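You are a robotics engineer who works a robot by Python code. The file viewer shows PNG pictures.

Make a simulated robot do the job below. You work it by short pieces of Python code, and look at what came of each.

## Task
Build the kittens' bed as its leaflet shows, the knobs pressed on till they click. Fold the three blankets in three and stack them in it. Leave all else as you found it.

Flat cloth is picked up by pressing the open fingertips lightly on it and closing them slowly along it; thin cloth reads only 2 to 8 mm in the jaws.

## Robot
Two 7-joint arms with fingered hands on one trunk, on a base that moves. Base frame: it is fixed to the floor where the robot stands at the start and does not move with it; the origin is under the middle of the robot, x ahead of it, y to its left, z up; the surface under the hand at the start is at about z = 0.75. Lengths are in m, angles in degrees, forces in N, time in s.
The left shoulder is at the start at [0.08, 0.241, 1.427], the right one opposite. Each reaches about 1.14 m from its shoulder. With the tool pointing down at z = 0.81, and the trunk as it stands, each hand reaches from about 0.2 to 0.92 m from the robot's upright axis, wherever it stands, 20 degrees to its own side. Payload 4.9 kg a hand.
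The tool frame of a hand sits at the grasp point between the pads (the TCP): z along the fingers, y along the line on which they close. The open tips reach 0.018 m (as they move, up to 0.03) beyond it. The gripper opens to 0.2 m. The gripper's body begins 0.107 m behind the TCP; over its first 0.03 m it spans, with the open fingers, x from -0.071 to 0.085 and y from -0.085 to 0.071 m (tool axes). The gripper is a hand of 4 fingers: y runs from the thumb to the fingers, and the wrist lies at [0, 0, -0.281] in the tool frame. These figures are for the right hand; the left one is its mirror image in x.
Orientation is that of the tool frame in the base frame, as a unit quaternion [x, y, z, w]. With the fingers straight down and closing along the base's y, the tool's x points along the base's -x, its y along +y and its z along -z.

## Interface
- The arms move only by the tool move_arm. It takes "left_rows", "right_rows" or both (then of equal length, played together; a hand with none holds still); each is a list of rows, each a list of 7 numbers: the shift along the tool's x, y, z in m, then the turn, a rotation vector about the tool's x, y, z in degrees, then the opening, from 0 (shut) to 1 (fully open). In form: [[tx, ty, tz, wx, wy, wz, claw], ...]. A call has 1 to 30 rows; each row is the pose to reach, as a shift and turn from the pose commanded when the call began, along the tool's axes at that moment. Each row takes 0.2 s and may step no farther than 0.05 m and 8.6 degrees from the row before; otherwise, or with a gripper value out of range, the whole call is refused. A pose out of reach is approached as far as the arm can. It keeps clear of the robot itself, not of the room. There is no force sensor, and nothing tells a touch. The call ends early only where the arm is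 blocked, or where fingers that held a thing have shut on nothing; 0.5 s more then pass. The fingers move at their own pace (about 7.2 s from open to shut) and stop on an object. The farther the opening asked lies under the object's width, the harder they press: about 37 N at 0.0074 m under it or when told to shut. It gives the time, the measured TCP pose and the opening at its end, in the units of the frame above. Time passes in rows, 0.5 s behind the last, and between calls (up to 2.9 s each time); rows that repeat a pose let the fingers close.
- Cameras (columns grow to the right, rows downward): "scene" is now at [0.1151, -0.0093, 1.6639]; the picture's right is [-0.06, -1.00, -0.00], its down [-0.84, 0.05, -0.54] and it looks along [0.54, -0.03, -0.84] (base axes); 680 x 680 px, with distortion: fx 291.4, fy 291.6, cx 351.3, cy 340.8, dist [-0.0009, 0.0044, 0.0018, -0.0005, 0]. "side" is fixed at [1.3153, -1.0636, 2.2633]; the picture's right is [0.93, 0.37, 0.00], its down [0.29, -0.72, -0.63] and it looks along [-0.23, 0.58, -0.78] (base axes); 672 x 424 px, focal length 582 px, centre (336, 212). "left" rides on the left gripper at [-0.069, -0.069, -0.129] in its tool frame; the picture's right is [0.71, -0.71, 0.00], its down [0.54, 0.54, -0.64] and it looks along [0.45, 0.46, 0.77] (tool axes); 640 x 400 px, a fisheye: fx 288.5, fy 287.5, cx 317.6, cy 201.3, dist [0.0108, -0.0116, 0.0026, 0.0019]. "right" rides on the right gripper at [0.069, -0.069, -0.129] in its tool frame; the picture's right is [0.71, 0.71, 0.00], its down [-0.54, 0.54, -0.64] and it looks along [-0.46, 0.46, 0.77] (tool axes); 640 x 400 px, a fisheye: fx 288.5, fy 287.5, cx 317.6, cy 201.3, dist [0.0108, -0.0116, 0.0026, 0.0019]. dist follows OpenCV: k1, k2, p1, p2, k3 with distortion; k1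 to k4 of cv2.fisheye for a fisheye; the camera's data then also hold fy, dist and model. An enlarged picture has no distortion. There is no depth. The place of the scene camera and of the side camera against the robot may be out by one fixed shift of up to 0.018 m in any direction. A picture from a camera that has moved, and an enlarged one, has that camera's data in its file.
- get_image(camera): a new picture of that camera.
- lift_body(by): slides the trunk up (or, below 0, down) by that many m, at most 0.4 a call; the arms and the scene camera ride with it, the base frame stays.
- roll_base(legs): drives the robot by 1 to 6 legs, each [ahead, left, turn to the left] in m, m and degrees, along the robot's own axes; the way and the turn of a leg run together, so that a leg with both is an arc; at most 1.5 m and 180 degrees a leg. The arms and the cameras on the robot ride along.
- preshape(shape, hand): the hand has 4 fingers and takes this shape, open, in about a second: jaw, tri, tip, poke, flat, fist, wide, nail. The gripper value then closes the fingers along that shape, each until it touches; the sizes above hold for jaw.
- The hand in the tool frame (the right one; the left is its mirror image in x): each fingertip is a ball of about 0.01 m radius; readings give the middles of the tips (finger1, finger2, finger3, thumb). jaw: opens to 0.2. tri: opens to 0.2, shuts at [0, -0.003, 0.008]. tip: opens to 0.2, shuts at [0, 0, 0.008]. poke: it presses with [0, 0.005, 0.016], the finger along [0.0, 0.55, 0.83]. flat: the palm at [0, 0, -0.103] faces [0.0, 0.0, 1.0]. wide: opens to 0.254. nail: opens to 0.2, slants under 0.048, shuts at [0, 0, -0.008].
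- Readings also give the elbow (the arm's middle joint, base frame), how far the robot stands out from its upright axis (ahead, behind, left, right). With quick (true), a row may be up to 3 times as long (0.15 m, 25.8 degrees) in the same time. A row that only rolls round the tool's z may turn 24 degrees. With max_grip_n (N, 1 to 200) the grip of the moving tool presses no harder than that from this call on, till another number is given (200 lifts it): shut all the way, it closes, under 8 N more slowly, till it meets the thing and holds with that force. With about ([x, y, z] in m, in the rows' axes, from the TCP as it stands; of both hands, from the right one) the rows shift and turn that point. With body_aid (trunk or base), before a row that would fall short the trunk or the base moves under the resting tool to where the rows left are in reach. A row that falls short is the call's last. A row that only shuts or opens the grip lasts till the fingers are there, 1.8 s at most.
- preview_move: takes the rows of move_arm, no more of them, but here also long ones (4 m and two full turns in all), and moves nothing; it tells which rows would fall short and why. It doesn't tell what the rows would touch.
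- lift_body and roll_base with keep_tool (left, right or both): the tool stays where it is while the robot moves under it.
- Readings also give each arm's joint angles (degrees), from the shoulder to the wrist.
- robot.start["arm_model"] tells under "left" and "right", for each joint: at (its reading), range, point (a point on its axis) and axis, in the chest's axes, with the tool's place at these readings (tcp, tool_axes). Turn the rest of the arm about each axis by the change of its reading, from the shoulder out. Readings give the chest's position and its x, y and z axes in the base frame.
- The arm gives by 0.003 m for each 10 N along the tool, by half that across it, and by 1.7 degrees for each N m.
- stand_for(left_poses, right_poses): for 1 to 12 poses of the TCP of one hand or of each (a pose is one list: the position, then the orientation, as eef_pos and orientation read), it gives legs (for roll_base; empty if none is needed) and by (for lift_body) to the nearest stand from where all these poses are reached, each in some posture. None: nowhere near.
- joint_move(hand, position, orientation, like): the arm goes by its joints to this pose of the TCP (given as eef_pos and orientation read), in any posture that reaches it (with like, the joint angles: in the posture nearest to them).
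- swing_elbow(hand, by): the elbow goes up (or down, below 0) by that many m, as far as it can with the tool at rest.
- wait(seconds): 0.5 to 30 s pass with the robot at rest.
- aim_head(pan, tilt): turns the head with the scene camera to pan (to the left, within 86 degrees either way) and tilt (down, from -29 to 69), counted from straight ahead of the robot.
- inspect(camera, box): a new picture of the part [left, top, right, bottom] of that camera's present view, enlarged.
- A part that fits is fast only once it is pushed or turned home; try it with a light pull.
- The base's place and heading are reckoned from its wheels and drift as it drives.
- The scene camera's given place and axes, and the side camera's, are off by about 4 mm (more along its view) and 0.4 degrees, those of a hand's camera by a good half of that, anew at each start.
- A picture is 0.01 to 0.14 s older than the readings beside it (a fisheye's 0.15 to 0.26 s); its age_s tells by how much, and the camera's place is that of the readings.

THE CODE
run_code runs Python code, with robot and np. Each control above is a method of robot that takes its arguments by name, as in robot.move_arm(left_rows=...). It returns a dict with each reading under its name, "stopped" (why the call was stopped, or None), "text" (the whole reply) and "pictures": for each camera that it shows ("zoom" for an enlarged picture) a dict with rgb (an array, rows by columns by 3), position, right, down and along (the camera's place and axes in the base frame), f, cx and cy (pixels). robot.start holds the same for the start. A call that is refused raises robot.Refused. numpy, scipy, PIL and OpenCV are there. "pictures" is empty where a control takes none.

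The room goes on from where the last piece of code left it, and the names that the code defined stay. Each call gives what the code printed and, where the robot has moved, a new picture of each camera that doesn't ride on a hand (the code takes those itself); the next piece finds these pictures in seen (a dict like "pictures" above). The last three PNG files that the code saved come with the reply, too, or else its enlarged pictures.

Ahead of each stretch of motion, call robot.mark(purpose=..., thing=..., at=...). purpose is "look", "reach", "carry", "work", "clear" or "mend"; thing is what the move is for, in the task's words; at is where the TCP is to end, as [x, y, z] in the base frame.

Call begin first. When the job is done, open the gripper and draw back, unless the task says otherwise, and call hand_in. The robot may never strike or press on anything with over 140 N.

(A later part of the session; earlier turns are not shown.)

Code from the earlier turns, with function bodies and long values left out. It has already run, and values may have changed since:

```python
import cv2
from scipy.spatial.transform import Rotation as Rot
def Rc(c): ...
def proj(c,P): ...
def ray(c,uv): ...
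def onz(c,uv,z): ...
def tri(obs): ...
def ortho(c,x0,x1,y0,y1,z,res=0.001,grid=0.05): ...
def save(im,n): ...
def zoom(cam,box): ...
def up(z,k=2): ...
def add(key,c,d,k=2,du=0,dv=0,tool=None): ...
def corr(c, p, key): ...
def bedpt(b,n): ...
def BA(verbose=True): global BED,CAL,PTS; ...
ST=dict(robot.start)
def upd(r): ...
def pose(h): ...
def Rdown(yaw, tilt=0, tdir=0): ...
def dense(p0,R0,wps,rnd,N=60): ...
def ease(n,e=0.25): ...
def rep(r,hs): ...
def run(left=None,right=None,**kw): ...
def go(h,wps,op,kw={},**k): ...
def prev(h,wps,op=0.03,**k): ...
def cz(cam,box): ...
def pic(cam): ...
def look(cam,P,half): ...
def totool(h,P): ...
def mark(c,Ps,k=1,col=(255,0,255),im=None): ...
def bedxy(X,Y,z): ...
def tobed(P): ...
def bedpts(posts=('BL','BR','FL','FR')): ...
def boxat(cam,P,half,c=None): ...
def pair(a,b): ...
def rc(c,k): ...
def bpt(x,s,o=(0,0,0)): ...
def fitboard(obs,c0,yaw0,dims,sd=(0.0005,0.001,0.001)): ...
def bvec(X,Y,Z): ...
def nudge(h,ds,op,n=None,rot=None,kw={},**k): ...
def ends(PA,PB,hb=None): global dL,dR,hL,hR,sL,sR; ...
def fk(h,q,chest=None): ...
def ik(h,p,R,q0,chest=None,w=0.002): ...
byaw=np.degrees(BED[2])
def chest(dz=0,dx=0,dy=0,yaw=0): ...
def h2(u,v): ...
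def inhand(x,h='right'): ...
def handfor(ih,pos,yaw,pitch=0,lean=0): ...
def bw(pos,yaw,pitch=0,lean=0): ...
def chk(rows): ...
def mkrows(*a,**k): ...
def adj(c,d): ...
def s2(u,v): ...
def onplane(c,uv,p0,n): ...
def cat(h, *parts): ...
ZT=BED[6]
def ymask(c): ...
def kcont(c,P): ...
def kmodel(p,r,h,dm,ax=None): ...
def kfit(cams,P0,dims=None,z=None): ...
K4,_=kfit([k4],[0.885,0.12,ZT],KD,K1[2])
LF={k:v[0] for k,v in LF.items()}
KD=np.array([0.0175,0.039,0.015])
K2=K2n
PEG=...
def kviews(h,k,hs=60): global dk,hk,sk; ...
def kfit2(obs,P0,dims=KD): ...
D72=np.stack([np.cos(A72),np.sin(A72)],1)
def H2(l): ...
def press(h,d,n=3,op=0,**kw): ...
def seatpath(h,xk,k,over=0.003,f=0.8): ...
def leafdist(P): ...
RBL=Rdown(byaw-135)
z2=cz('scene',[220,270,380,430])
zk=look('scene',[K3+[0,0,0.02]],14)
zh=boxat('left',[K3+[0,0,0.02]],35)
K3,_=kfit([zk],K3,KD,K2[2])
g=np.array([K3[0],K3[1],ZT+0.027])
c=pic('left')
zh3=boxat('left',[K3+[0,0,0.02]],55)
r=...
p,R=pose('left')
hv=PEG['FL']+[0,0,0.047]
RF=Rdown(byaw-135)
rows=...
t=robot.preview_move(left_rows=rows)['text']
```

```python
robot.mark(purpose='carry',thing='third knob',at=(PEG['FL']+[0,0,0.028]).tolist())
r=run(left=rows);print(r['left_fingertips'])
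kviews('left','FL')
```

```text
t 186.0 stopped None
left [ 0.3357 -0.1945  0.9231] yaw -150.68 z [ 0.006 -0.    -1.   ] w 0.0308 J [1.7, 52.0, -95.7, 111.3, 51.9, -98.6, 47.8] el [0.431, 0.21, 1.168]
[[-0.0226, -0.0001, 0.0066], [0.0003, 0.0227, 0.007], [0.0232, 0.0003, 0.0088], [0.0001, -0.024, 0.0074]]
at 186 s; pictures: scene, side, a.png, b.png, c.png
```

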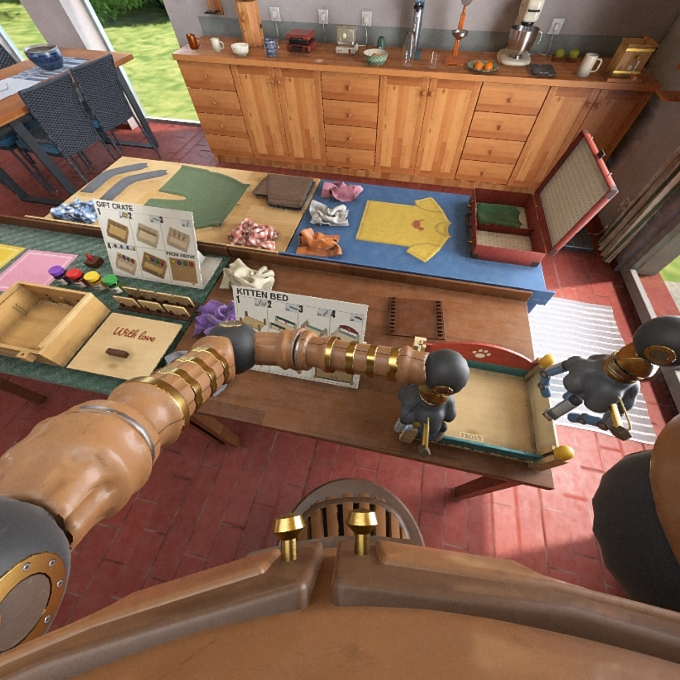

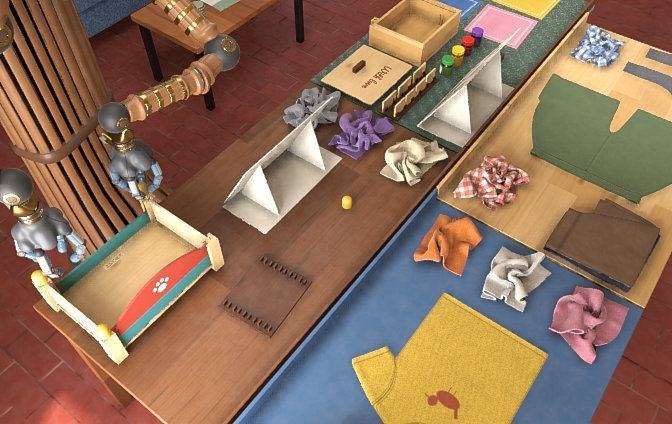

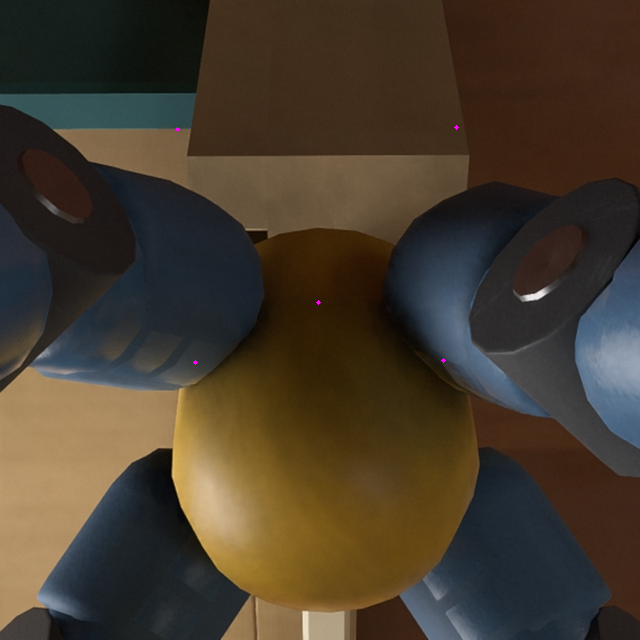

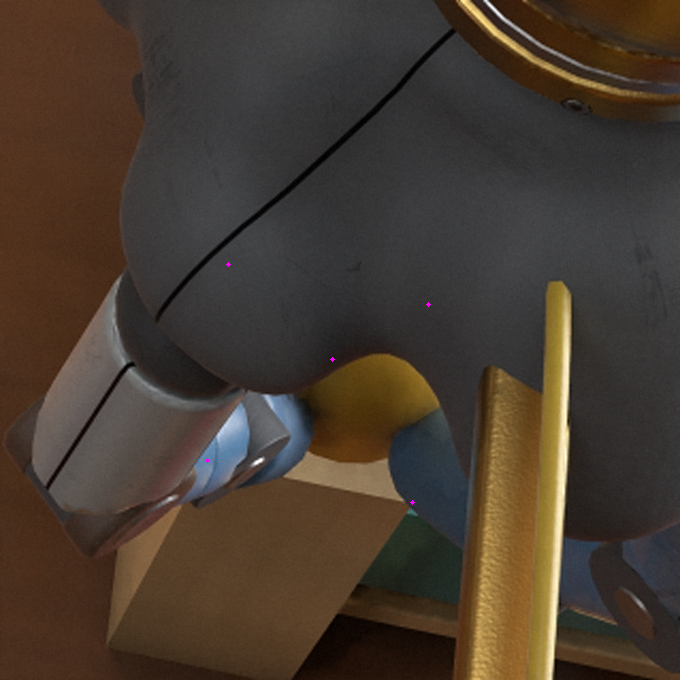

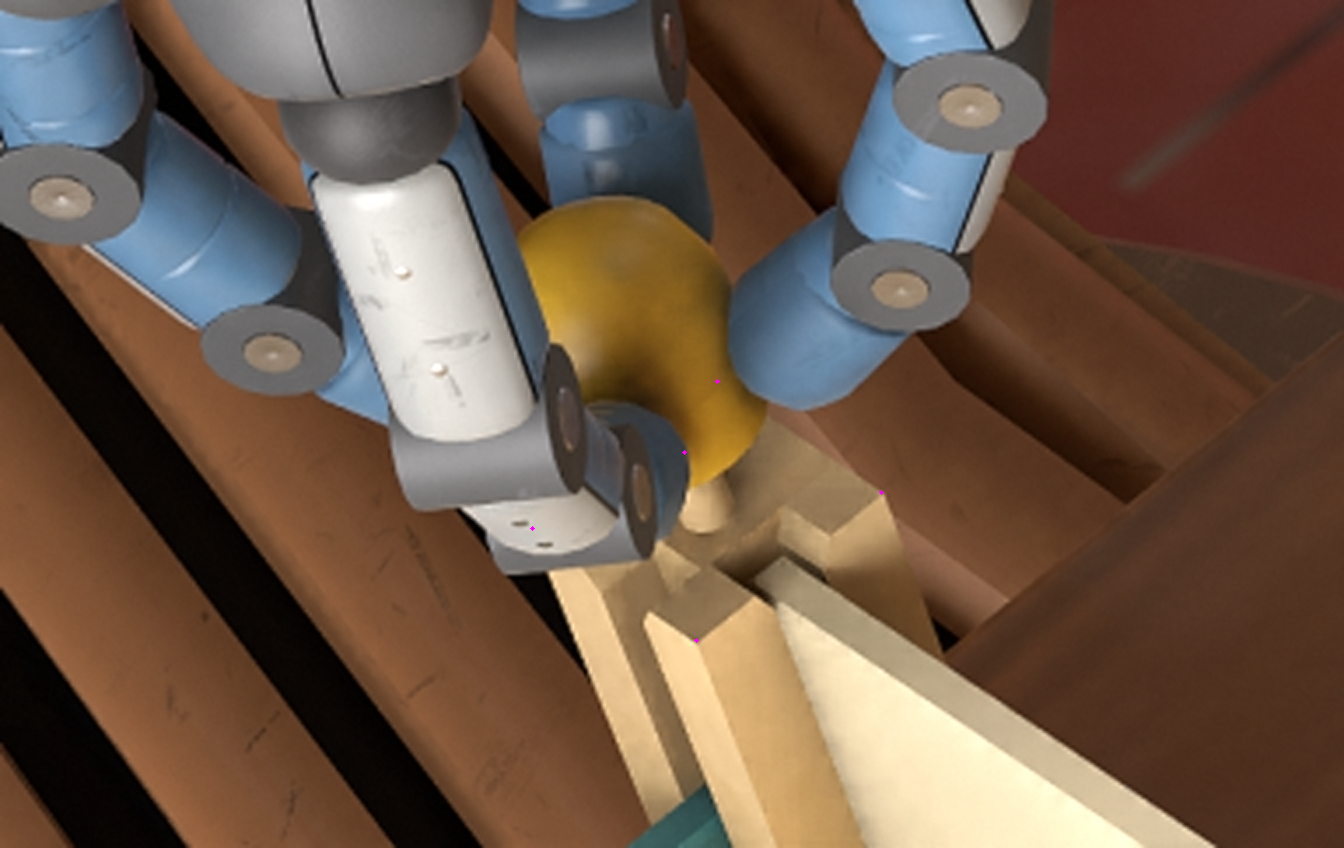

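```python
xk=kfit2([(adj(hk,{'FL_fr':(188,156),'FL_fl':(469,155)}),[(258,244),(285,232),(325,228),(365,233),(392,245),(177,395),(172,455),(185,520),(215,570),(265,602),(325,611),(385,602),(435,568),(468,515),(479,455),(473,400)]),
 (sk,[(310,455),(335,462),(365,463),(388,457)]),
 (adj(dk,{'FL_br':h2(697,642),'FL_bl':h2(884,492)}),H2([(520,233),(550,210),(610,196),(660,206),(700,238),(725,270),(767,405),(758,440),(730,468),(695,485)]))],PEG['FL']+[0,0,0.02])
print(tobed(PEG['FL']).round(4),tobed(pose('left')[0]).round(4))
hkFL=hk
```

```text
bottom [[-0.1383  0.1893  0.8991]] tilt [0.1 3.6] dims [0.0171 0.0385 0.0163] rms 1.97
[[-0.1351  0.1903  0.8769]] [[-0.1378  0.19    0.9231]]
at 186 s; pictures: none, as the robot has not moved
```

```python
robot.mark(purpose='work',thing='third knob',at=(PEG['FL']+[0,0,0.026]).tolist())
xk[2]=0.898; xk[:3]+=bvec(0.0003,0.0002,0)
w=seatpath('left',xk,'FL',over=0.002,f=0.4); print(w[-1][0])
r=go('left',w,0,n=9,rnd=0.002,kw=dict(max_grip_n=200)); print(r['left_fingertips'])
kviews('left','FL')
```

```text
[ 0.33807557 -0.19448526  0.89997883]
t 187.9 stopped None
left [ 0.3389 -0.194   0.9031] yaw -150.21 z [ 0.029 -0.001 -1.   ] w 0.0311 J [2.0, 51.1, -97.5, 110.0, 49.2, -97.2, 47.7] el [0.426, 0.212, 1.161]
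[[-0.0226, -0.0001, 0.0066], [0.0003, 0.0227, 0.007], [0.0232, -0.0003, 0.0065], [-0.0006, -0.0227, 0.0059]]
at 188 s; pictures: scene, side, a.png, b.png, c.png
```

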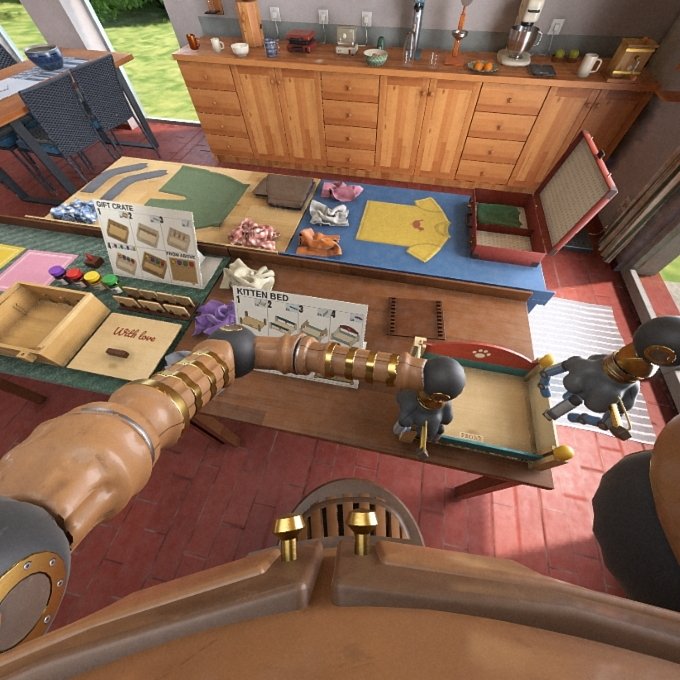

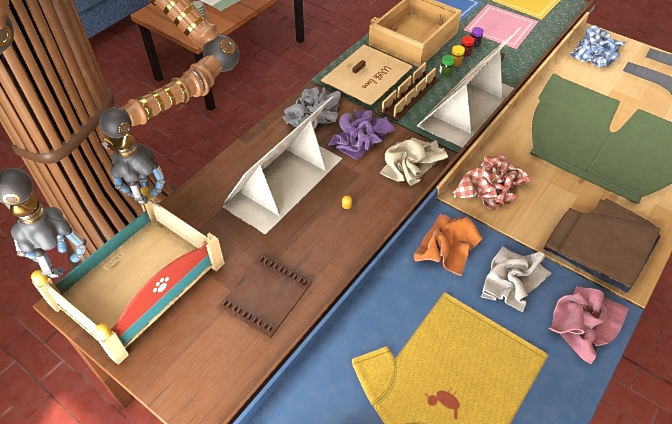

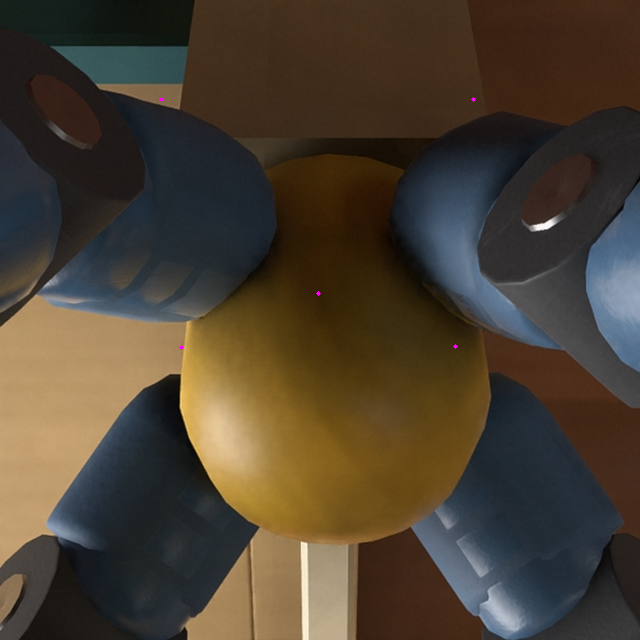

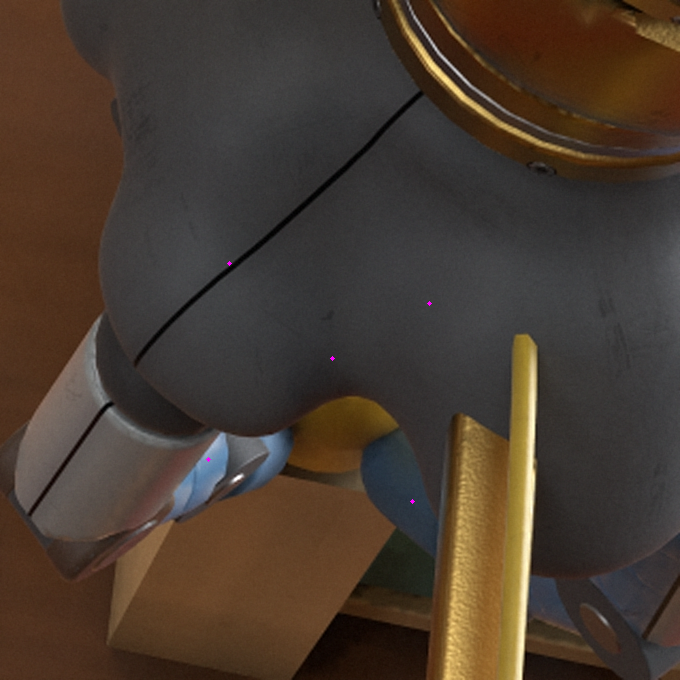

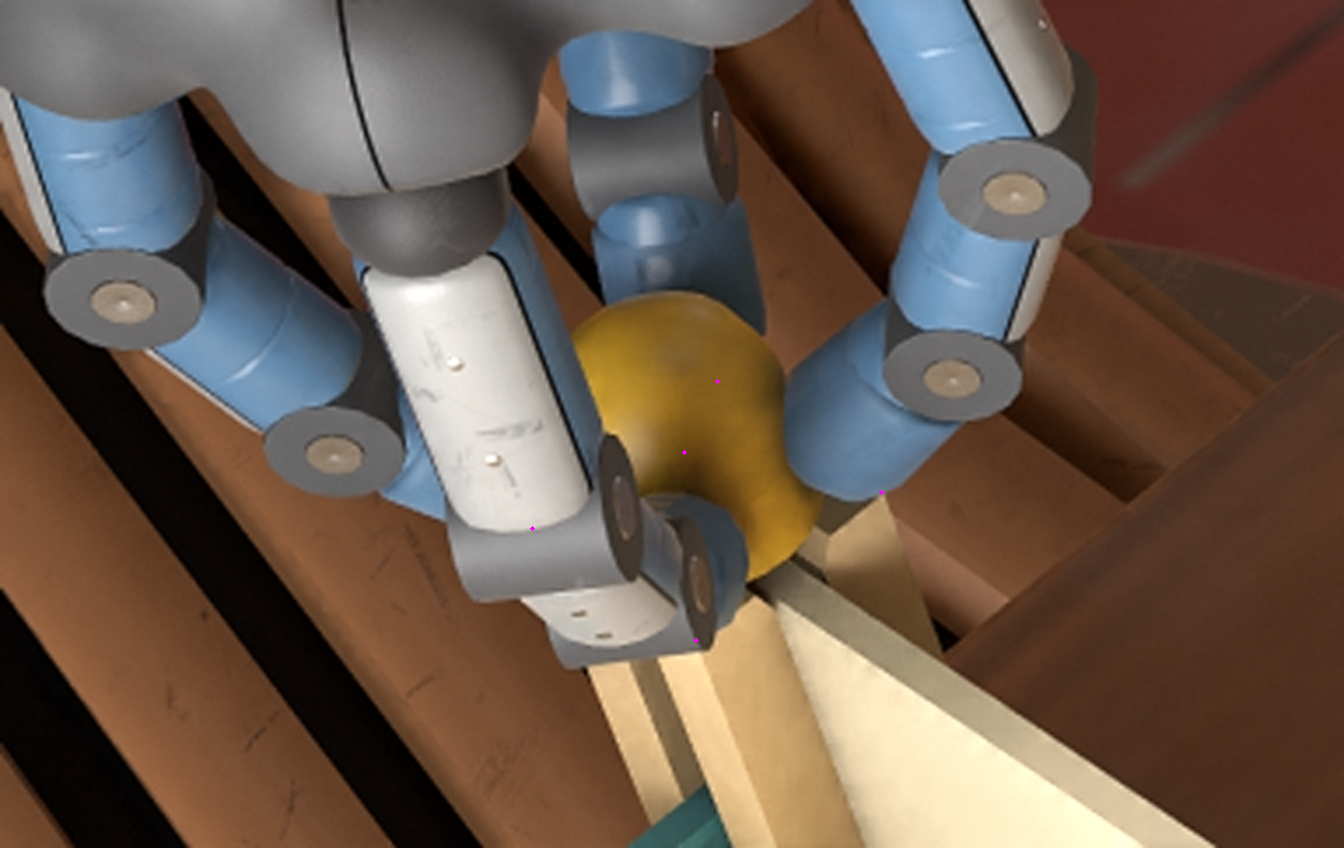

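```python
r=press('left',0.010,n=4); zs=ST['left_eef_pos'][2]
B1=robot.inspect(camera='left',box=[270,110,370,210])['pictures']['zoom']['rgb']; D1=look('side',[PEG['FL']],32)['rgb']
r=press('left',-0.016,n=4)
B2=robot.inspect(camera='left',box=[270,110,370,210])['pictures']['zoom']['rgb']; D2=look('side',[PEG['FL']],32)['rgb']
save(pair(B1,B2),'a.png');save(pair(D1,D2),'b.png')
```

```text
cmd 0.01 z [0.3384, -0.1938, 0.9009] dz -0.0022 tips z 0.0066 w 0.0319 None
cmd -0.016 z [0.3388, -0.194, 0.9031] dz 0.0022 tips z 0.0066 w 0.0316 None
at 190 s; pictures: scene, side, a.png, b.png
```

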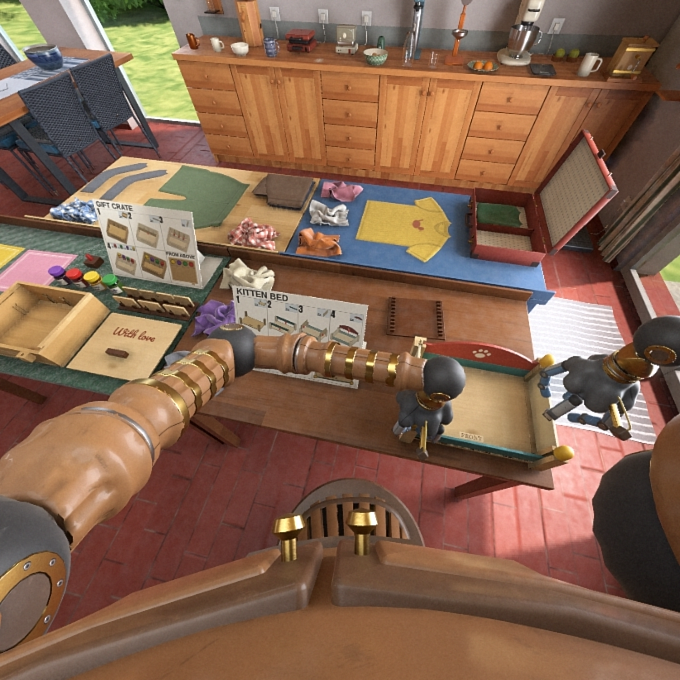

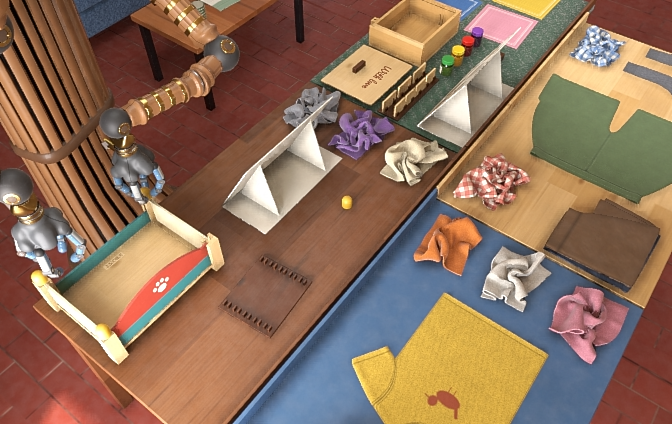

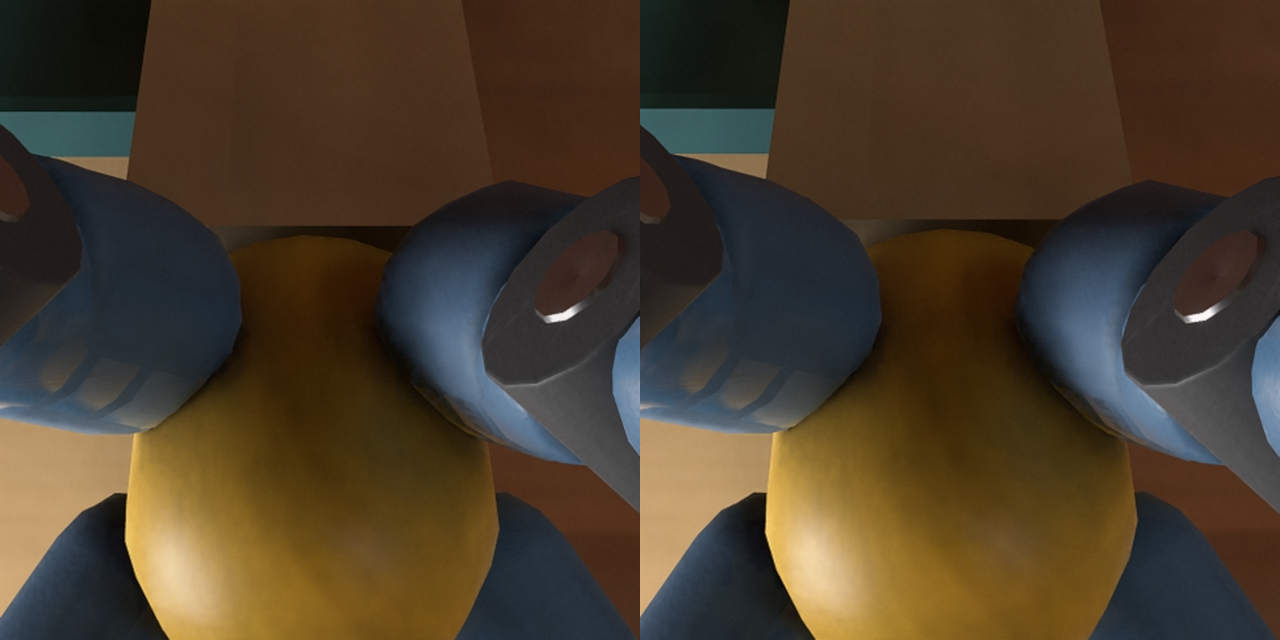

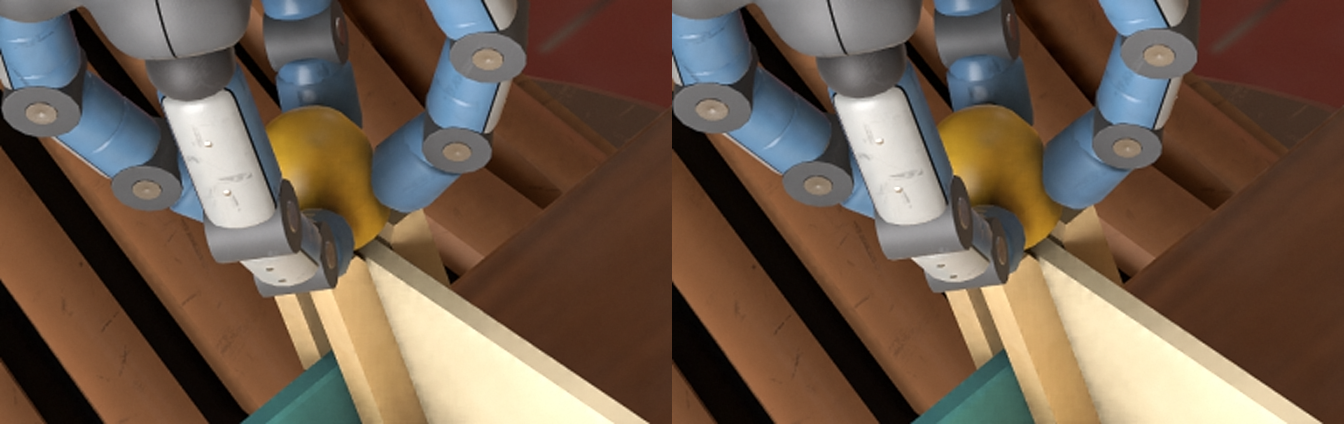

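```python
robot.mark(purpose='clear',thing='third knob',at=(PEG['FL']+[0.03,0.03,0.12]).tolist())
r=press('left',0.003,n=2)
r=run(left=[[0,0,0,0,0,0,0.05/0.2]])
p,R=pose('left')
r=go('left',[(p+[0,0,0.04],R),([0.39,-0.16,1.0],RBL)],0.05,n=7)
z=cz('side',[0,0,330,330]); im=up(z)
for rad,zz,col in[(0.15,0.75,(255,0,255)),(0.2,0.75,(0,255,255)),(0.3,0.1,(0,255,0))]:
    im=mark(z,np.c_[rad*D72,np.full(120,zz)],2,col,im)
save(im,'a.png')
S=cz('scene',[100,190,600,690])
def bortho(c,X0,X1,Y0,Y1,z,res=0.001,grid=0.05):
    Xs=np.arange(X1,X0,-res);Ys=np.arange(Y1,Y0,-res);X,Y=np.meshgrid(Xs,Ys,indexing='ij')
    cs,sn=np.cos(BED[2]),np.sin(BED[2])
    uv=proj(c,np.stack([(BED[0]+cs*X-sn*Y).ravel(),(BED[1]+sn*X+cs*Y).ravel(),np.full(X.size,z)],1)).astype(np.float32)
    im=cv2.remap(c['rgb'],uv[:,0].reshape(X.shape),uv[:,1].reshape(X.shape),cv2.INTER_CUBIC)
    if grid:
        ov=im.copy();gx=np.arange(np.ceil(X0/grid)*grid,X1,grid);gy=np.arange(np.ceil(Y0/grid)*grid,Y1,grid)
        for x in gx: i=int(round((X1-x)/res));cv2.line(ov,(0,i),(im.shape[1],i),(255,255,255),1)
        for y in gy: j=int(round((Y1-y)/res));cv2.line(ov,(j,0),(j,im.shape[0]),(255,255,255),1)
        im=cv2.addWeighted(im,0.75,ov,0.25,0)
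        for x in gx: cv2.putText(im,'%.2f'%x,(2,int(round((X1-x)/res))-2),0,0.4,(0,255,255),1)
        for y in gy: cv2.putText(im,'%.2f'%y,(int(round((Y1-y)/res))+2,12),0,0.4,(0,255,255),1)
    return im
Dd=pic('side'); save(bortho(Dd,-0.3,0.6,-0.35,1.2,ZT,0.0012),'b.png')
print(tobed(np.array([0,0,0.])))
```

```text
cmd 0.003 z [0.3388, -0.1938, 0.9021] dz -0.001 tips z 0.0066 w 0.0316 None
t 192.4 stopped None
left [ 0.3389 -0.1943  0.9031] yaw -150.22 z [ 0.031 -0.    -1.   ] w 0.0507 J [2.0, 51.3, -97.6, 110.0, 49.3, -97.0, 47.9] el [0.427, 0.212, 1.163]
t 194.2 stopped None
left [ 0.3903 -0.1602  1.0002] yaw -150.57 z [ 0.002 -0.006 -1.   ] w 0.0501 J [6.9, 60.5, -92.2, 115.9, 61.9, -100.3, 46.2] el [0.47, 0.247, 1.225]
Traceback (most recent call last):
  File "code83", line 11, in <module>
    S=cz('scene',[100,190,600,690])
  File "code9", line 59, in cz
    z=zoom(cam,box); c=corr(z,CAL[cam],cam); c['raw']=z; return c
  File "code4", line 56, in zoom
    def zoom(cam,box): return robot.inspect(camera=cam,box=[int(round(b)) for b in box])['pictures']['zoom']
                              ~~~~~~~~~~~~~^^^^^^^^^^^^^^^^^^^^^^^^^^^^^^^^^^^^^^^^^^^^^
Refused: 690 is not a number from 0 to 680
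at 194 s; pictures: scene, side, a.png
```

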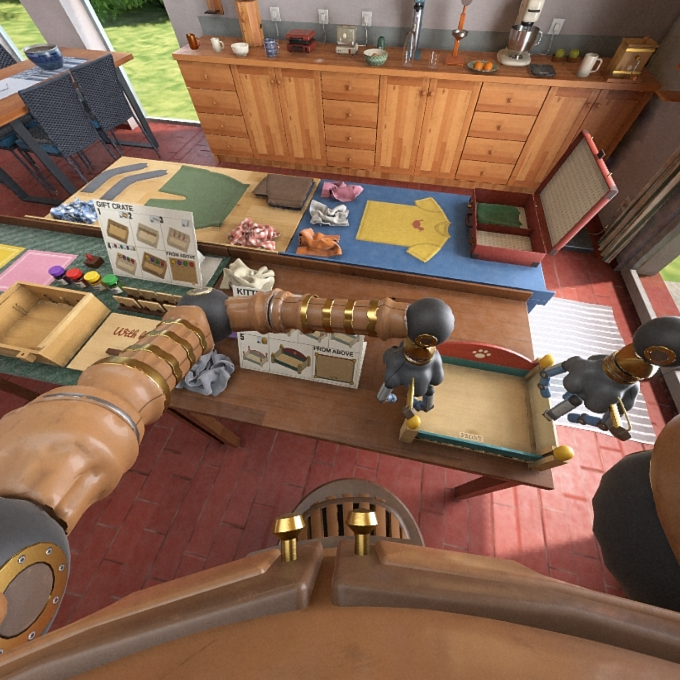

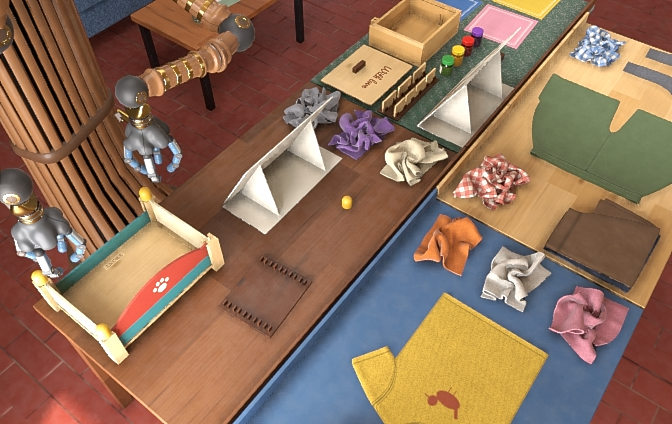

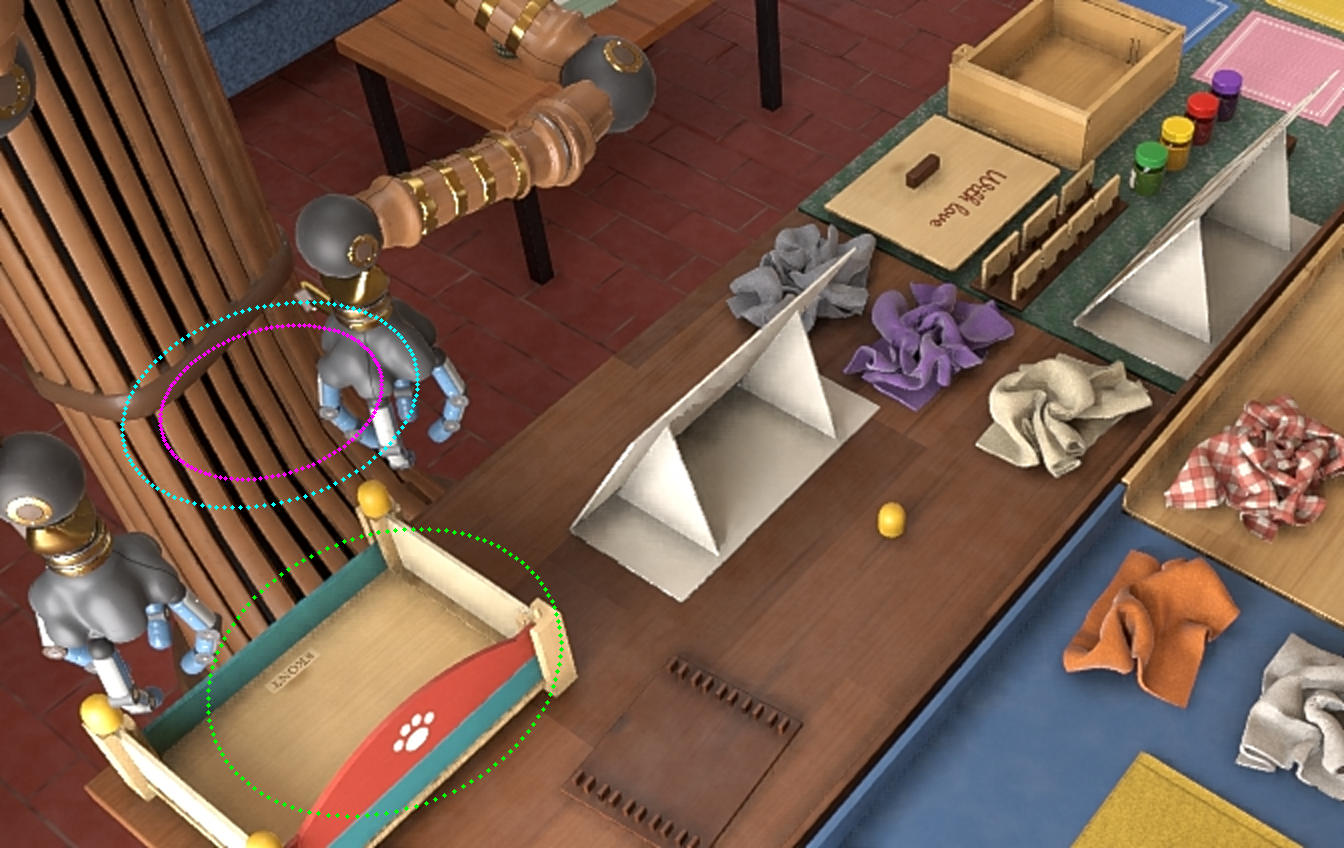

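```python
def bortho(c,X0,X1,Y0,Y1,z,res=0.001,grid=0.05):
    Xs=np.arange(X1,X0,-res);Ys=np.arange(Y1,Y0,-res);X,Y=np.meshgrid(Xs,Ys,indexing='ij')
    cs,sn=np.cos(BED[2]),np.sin(BED[2])
    uv=proj(c,np.stack([(BED[0]+cs*X-sn*Y).ravel(),(BED[1]+sn*X+cs*Y).ravel(),np.full(X.size,z)],1)).astype(np.float32)
    im=cv2.remap(c['rgb'],uv[:,0].reshape(X.shape),uv[:,1].reshape(X.shape),cv2.INTER_CUBIC)
    if grid:
        ov=im.copy();gx=np.arange(np.ceil(X0/grid)*grid,X1,grid);gy=np.arange(np.ceil(Y0/grid)*grid,Y1,grid)
        for x in gx: i=int(round((X1-x)/res));cv2.line(ov,(0,i),(im.shape[1],i),(255,255,255),1)
        for y in gy: j=int(round((Y1-y)/res));cv2.line(ov,(j,0),(j,im.shape[0]),(255,255,255),1)
        im=cv2.addWeighted(im,0.75,ov,0.25,0)
        for x in gx: cv2.putText(im,'%.2f'%x,(2,int(round((X1-x)/res))-2),0,0.4,(0,255,255),1)
        for y in gy: cv2.putText(im,'%.2f'%y,(int(round((Y1-y)/res))+2,12),0,0.4,(0,255,255),1)
    return im
Dd=pic('side'); save(bortho(Dd,-0.3,0.6,-0.35,1.2,ZT,0.0012),'b.png')
print(tobed(np.array([0,0,0.])))
z=cz('side',[275,80,400,165]); save(up(z),'a.png')
z=cz('side',[360,125,460,190]); save(up(z),'c.png')
```

```text
[[-0.51284868  0.28928083  0.        ]]
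at 194 s; pictures: b.png, a.png, c.png
```

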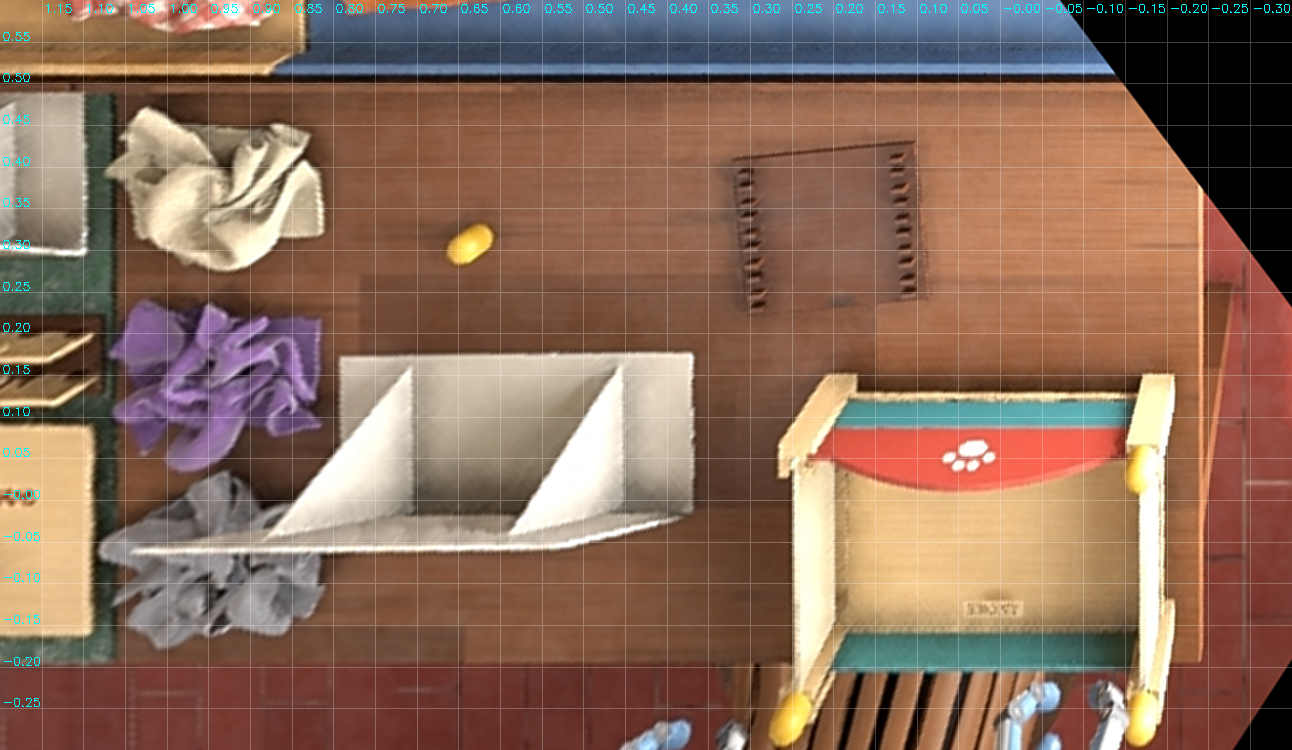

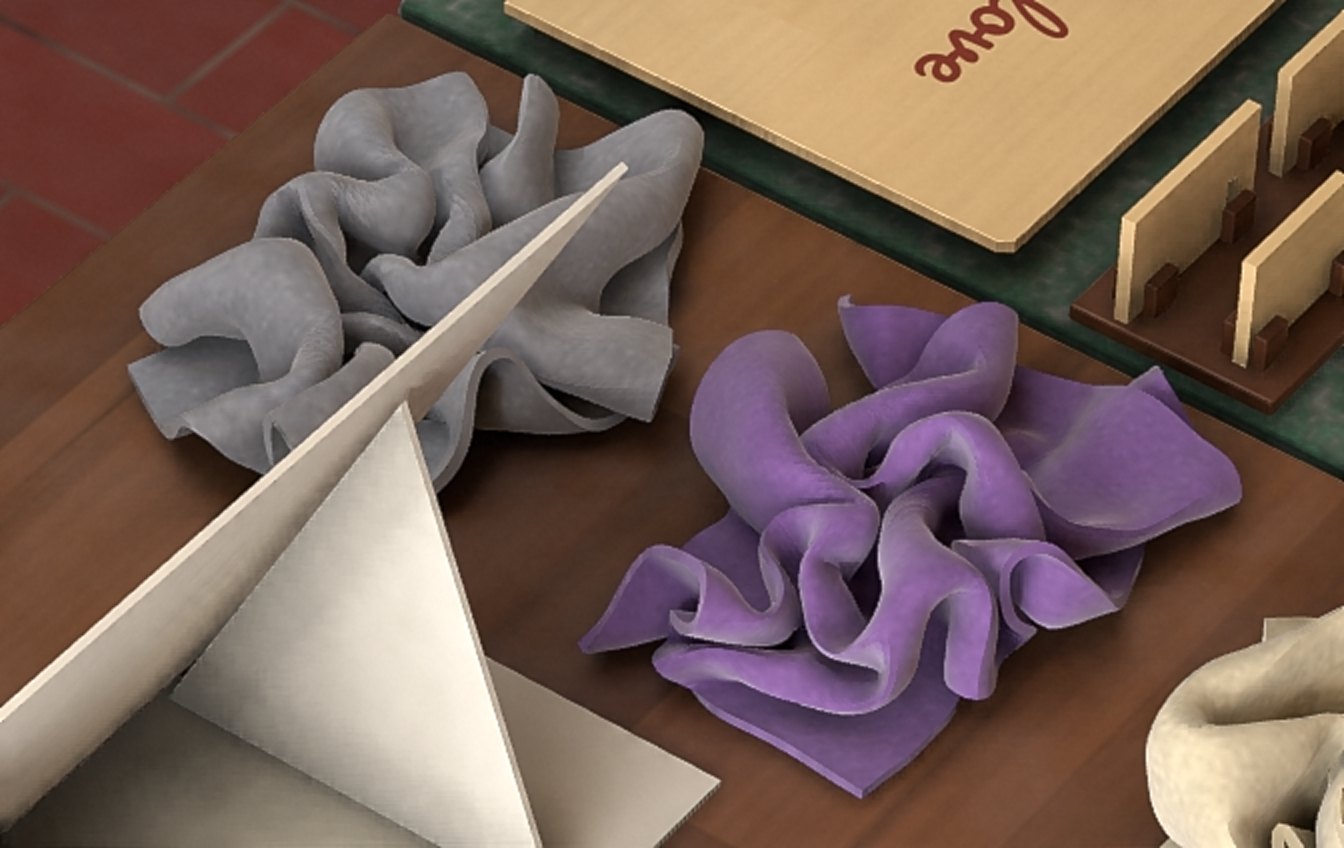

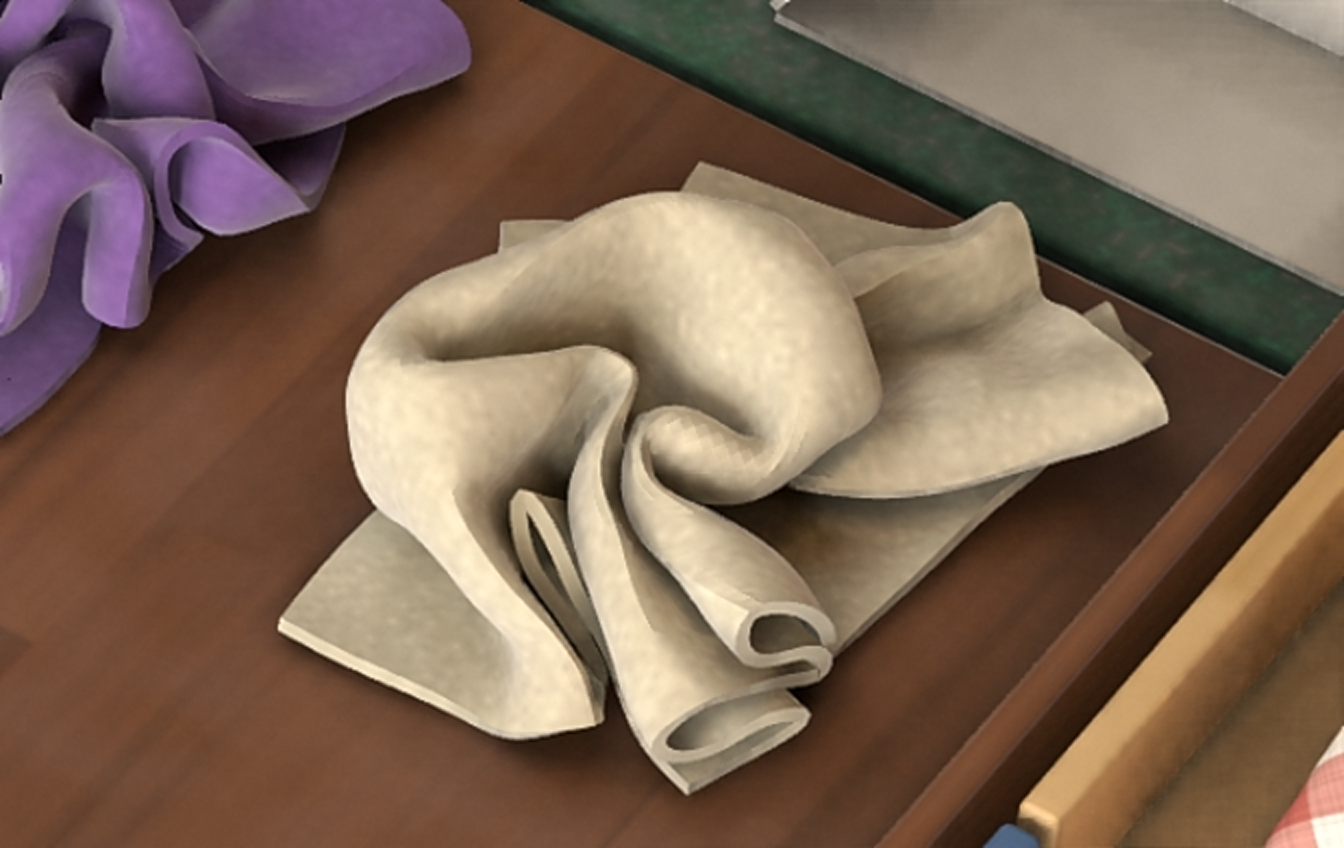

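```python
tg=bedxy(-0.475,0.42,0); x,y,hd=ST['robot x, y, heading']; dth=byaw-hd
dv=Rot.from_euler('z',-(hd+dth/2),degrees=True).apply(tg-[x,y,0]); print(dv,dth)
robot.mark(purpose='reach',thing='fourth knob',at=[K4[0],K4[1],ZT+0.027])
r=upd(robot.roll_base(legs=[[round(dv[0],3),round(dv[1],3),round(dth,1)]])); rep(r,['left','right']); print(r['robot x, y, heading'],r['chest position'])
S=pic('scene'); save(mark(S,bedpts()+list(LF.values()),2),'a.png')
```

```text
[0.05586568 0.12765628 0.        ] -15.165211967103408
t 196.1 stopped None
left [ 0.4071 -0.1366  1.0001] yaw -165.86 z [-0.001 -0.006 -1.   ] w 0.0501 J [6.9, 60.5, -92.3, 115.9, 61.8, -100.4, 46.3] el [0.591, 0.234, 1.225]
right [ 0.2514 -0.4777  1.0001] yaw -75.30 z [ 0.003  0.    -1.   ] w 0.0524 J [95.5, 110.3, -132.0, 134.3, 74.5, -46.0, 7.3] el [-0.037, -0.545, 1.576]
[0.0735, 0.1202, -15.4] [0.0766, 0.1162, 1.4469]
at 196 s; pictures: scene, side, a.png
```

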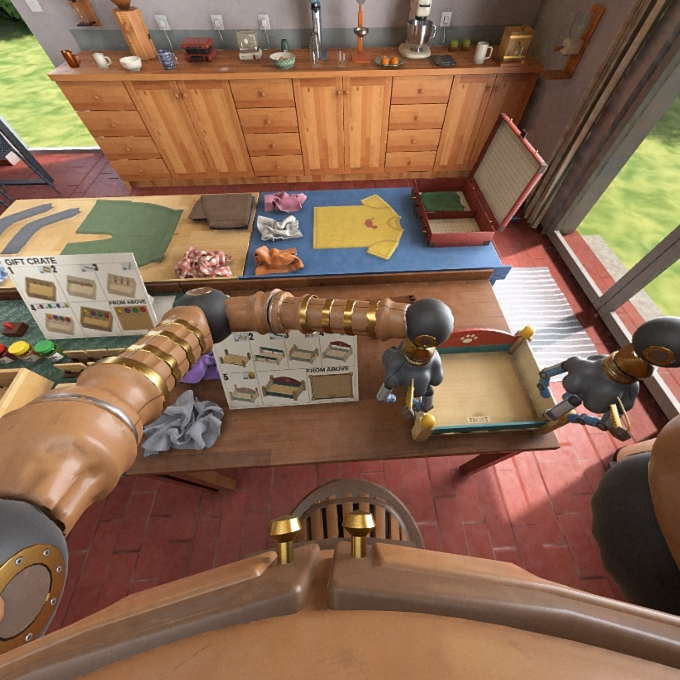

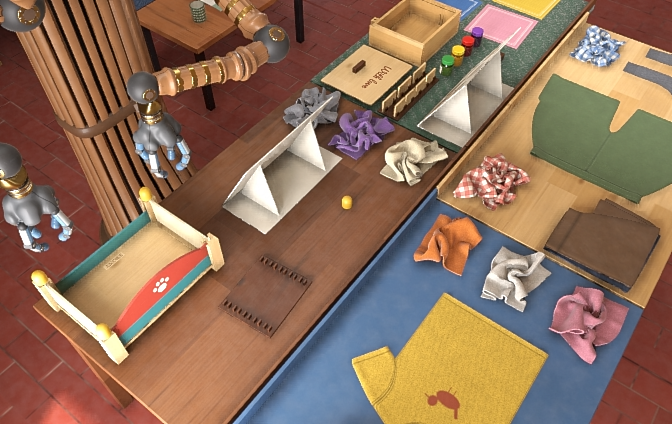

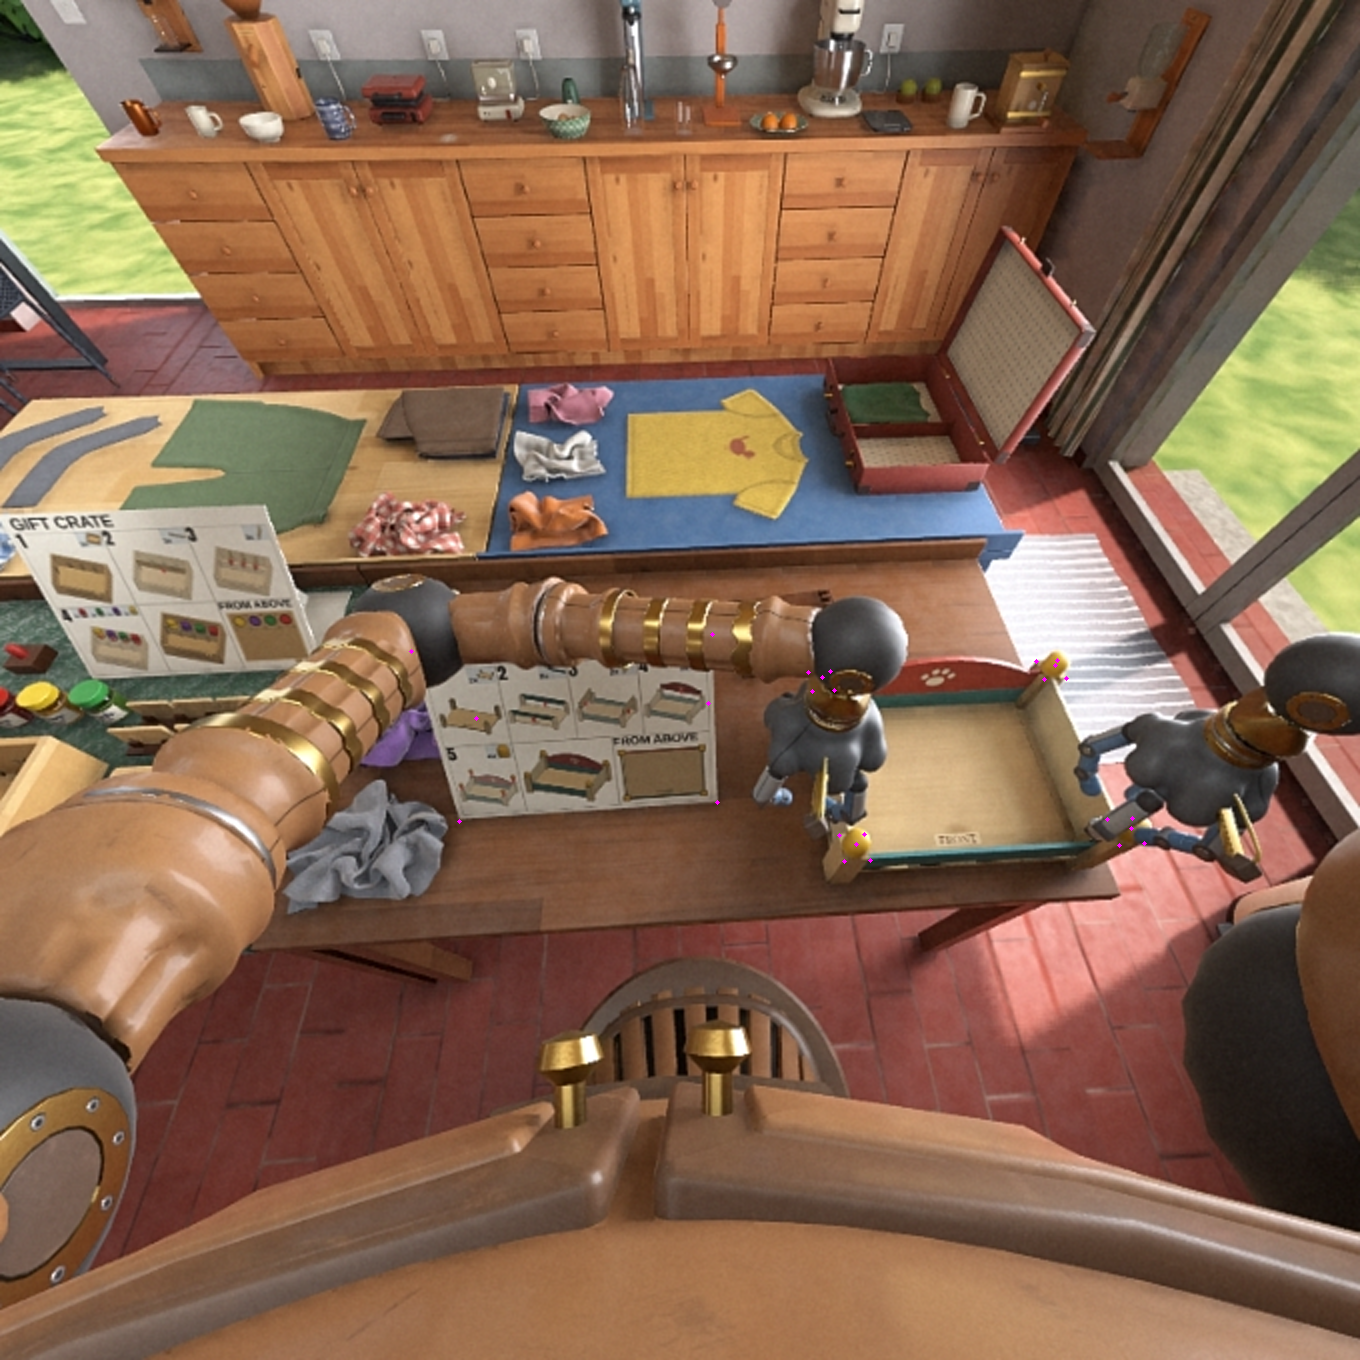

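```python
CAL0={k:v.copy() for k,v in CAL.items()}
CAL['scene'][:3]=Rot.from_euler('z',ST['robot x, y, heading'][2],degrees=True).apply(CAL0['scene'][:3])
a=look('scene',[PEG['FL']-[0,0,0.05]],24);b=look('scene',[PEG['BR']],20);cc=look('scene',[LF['FR']],20)
ex=[bedpt(BED,n) for n in('FL_fl0','FL_fr0')]+list(LF.values())
save(pair(mark(a,bedpts()+ex),mark(b,bedpts())),'a.png'); save(mark(cc,ex),'b.png')
c=pic('left'); hl=cz('left',[130,60,510,330]); save(mark(hl,bedpts()+ex,2),'c.png')
```

```text
at 196 s; pictures: a.png, b.png, c.png
```

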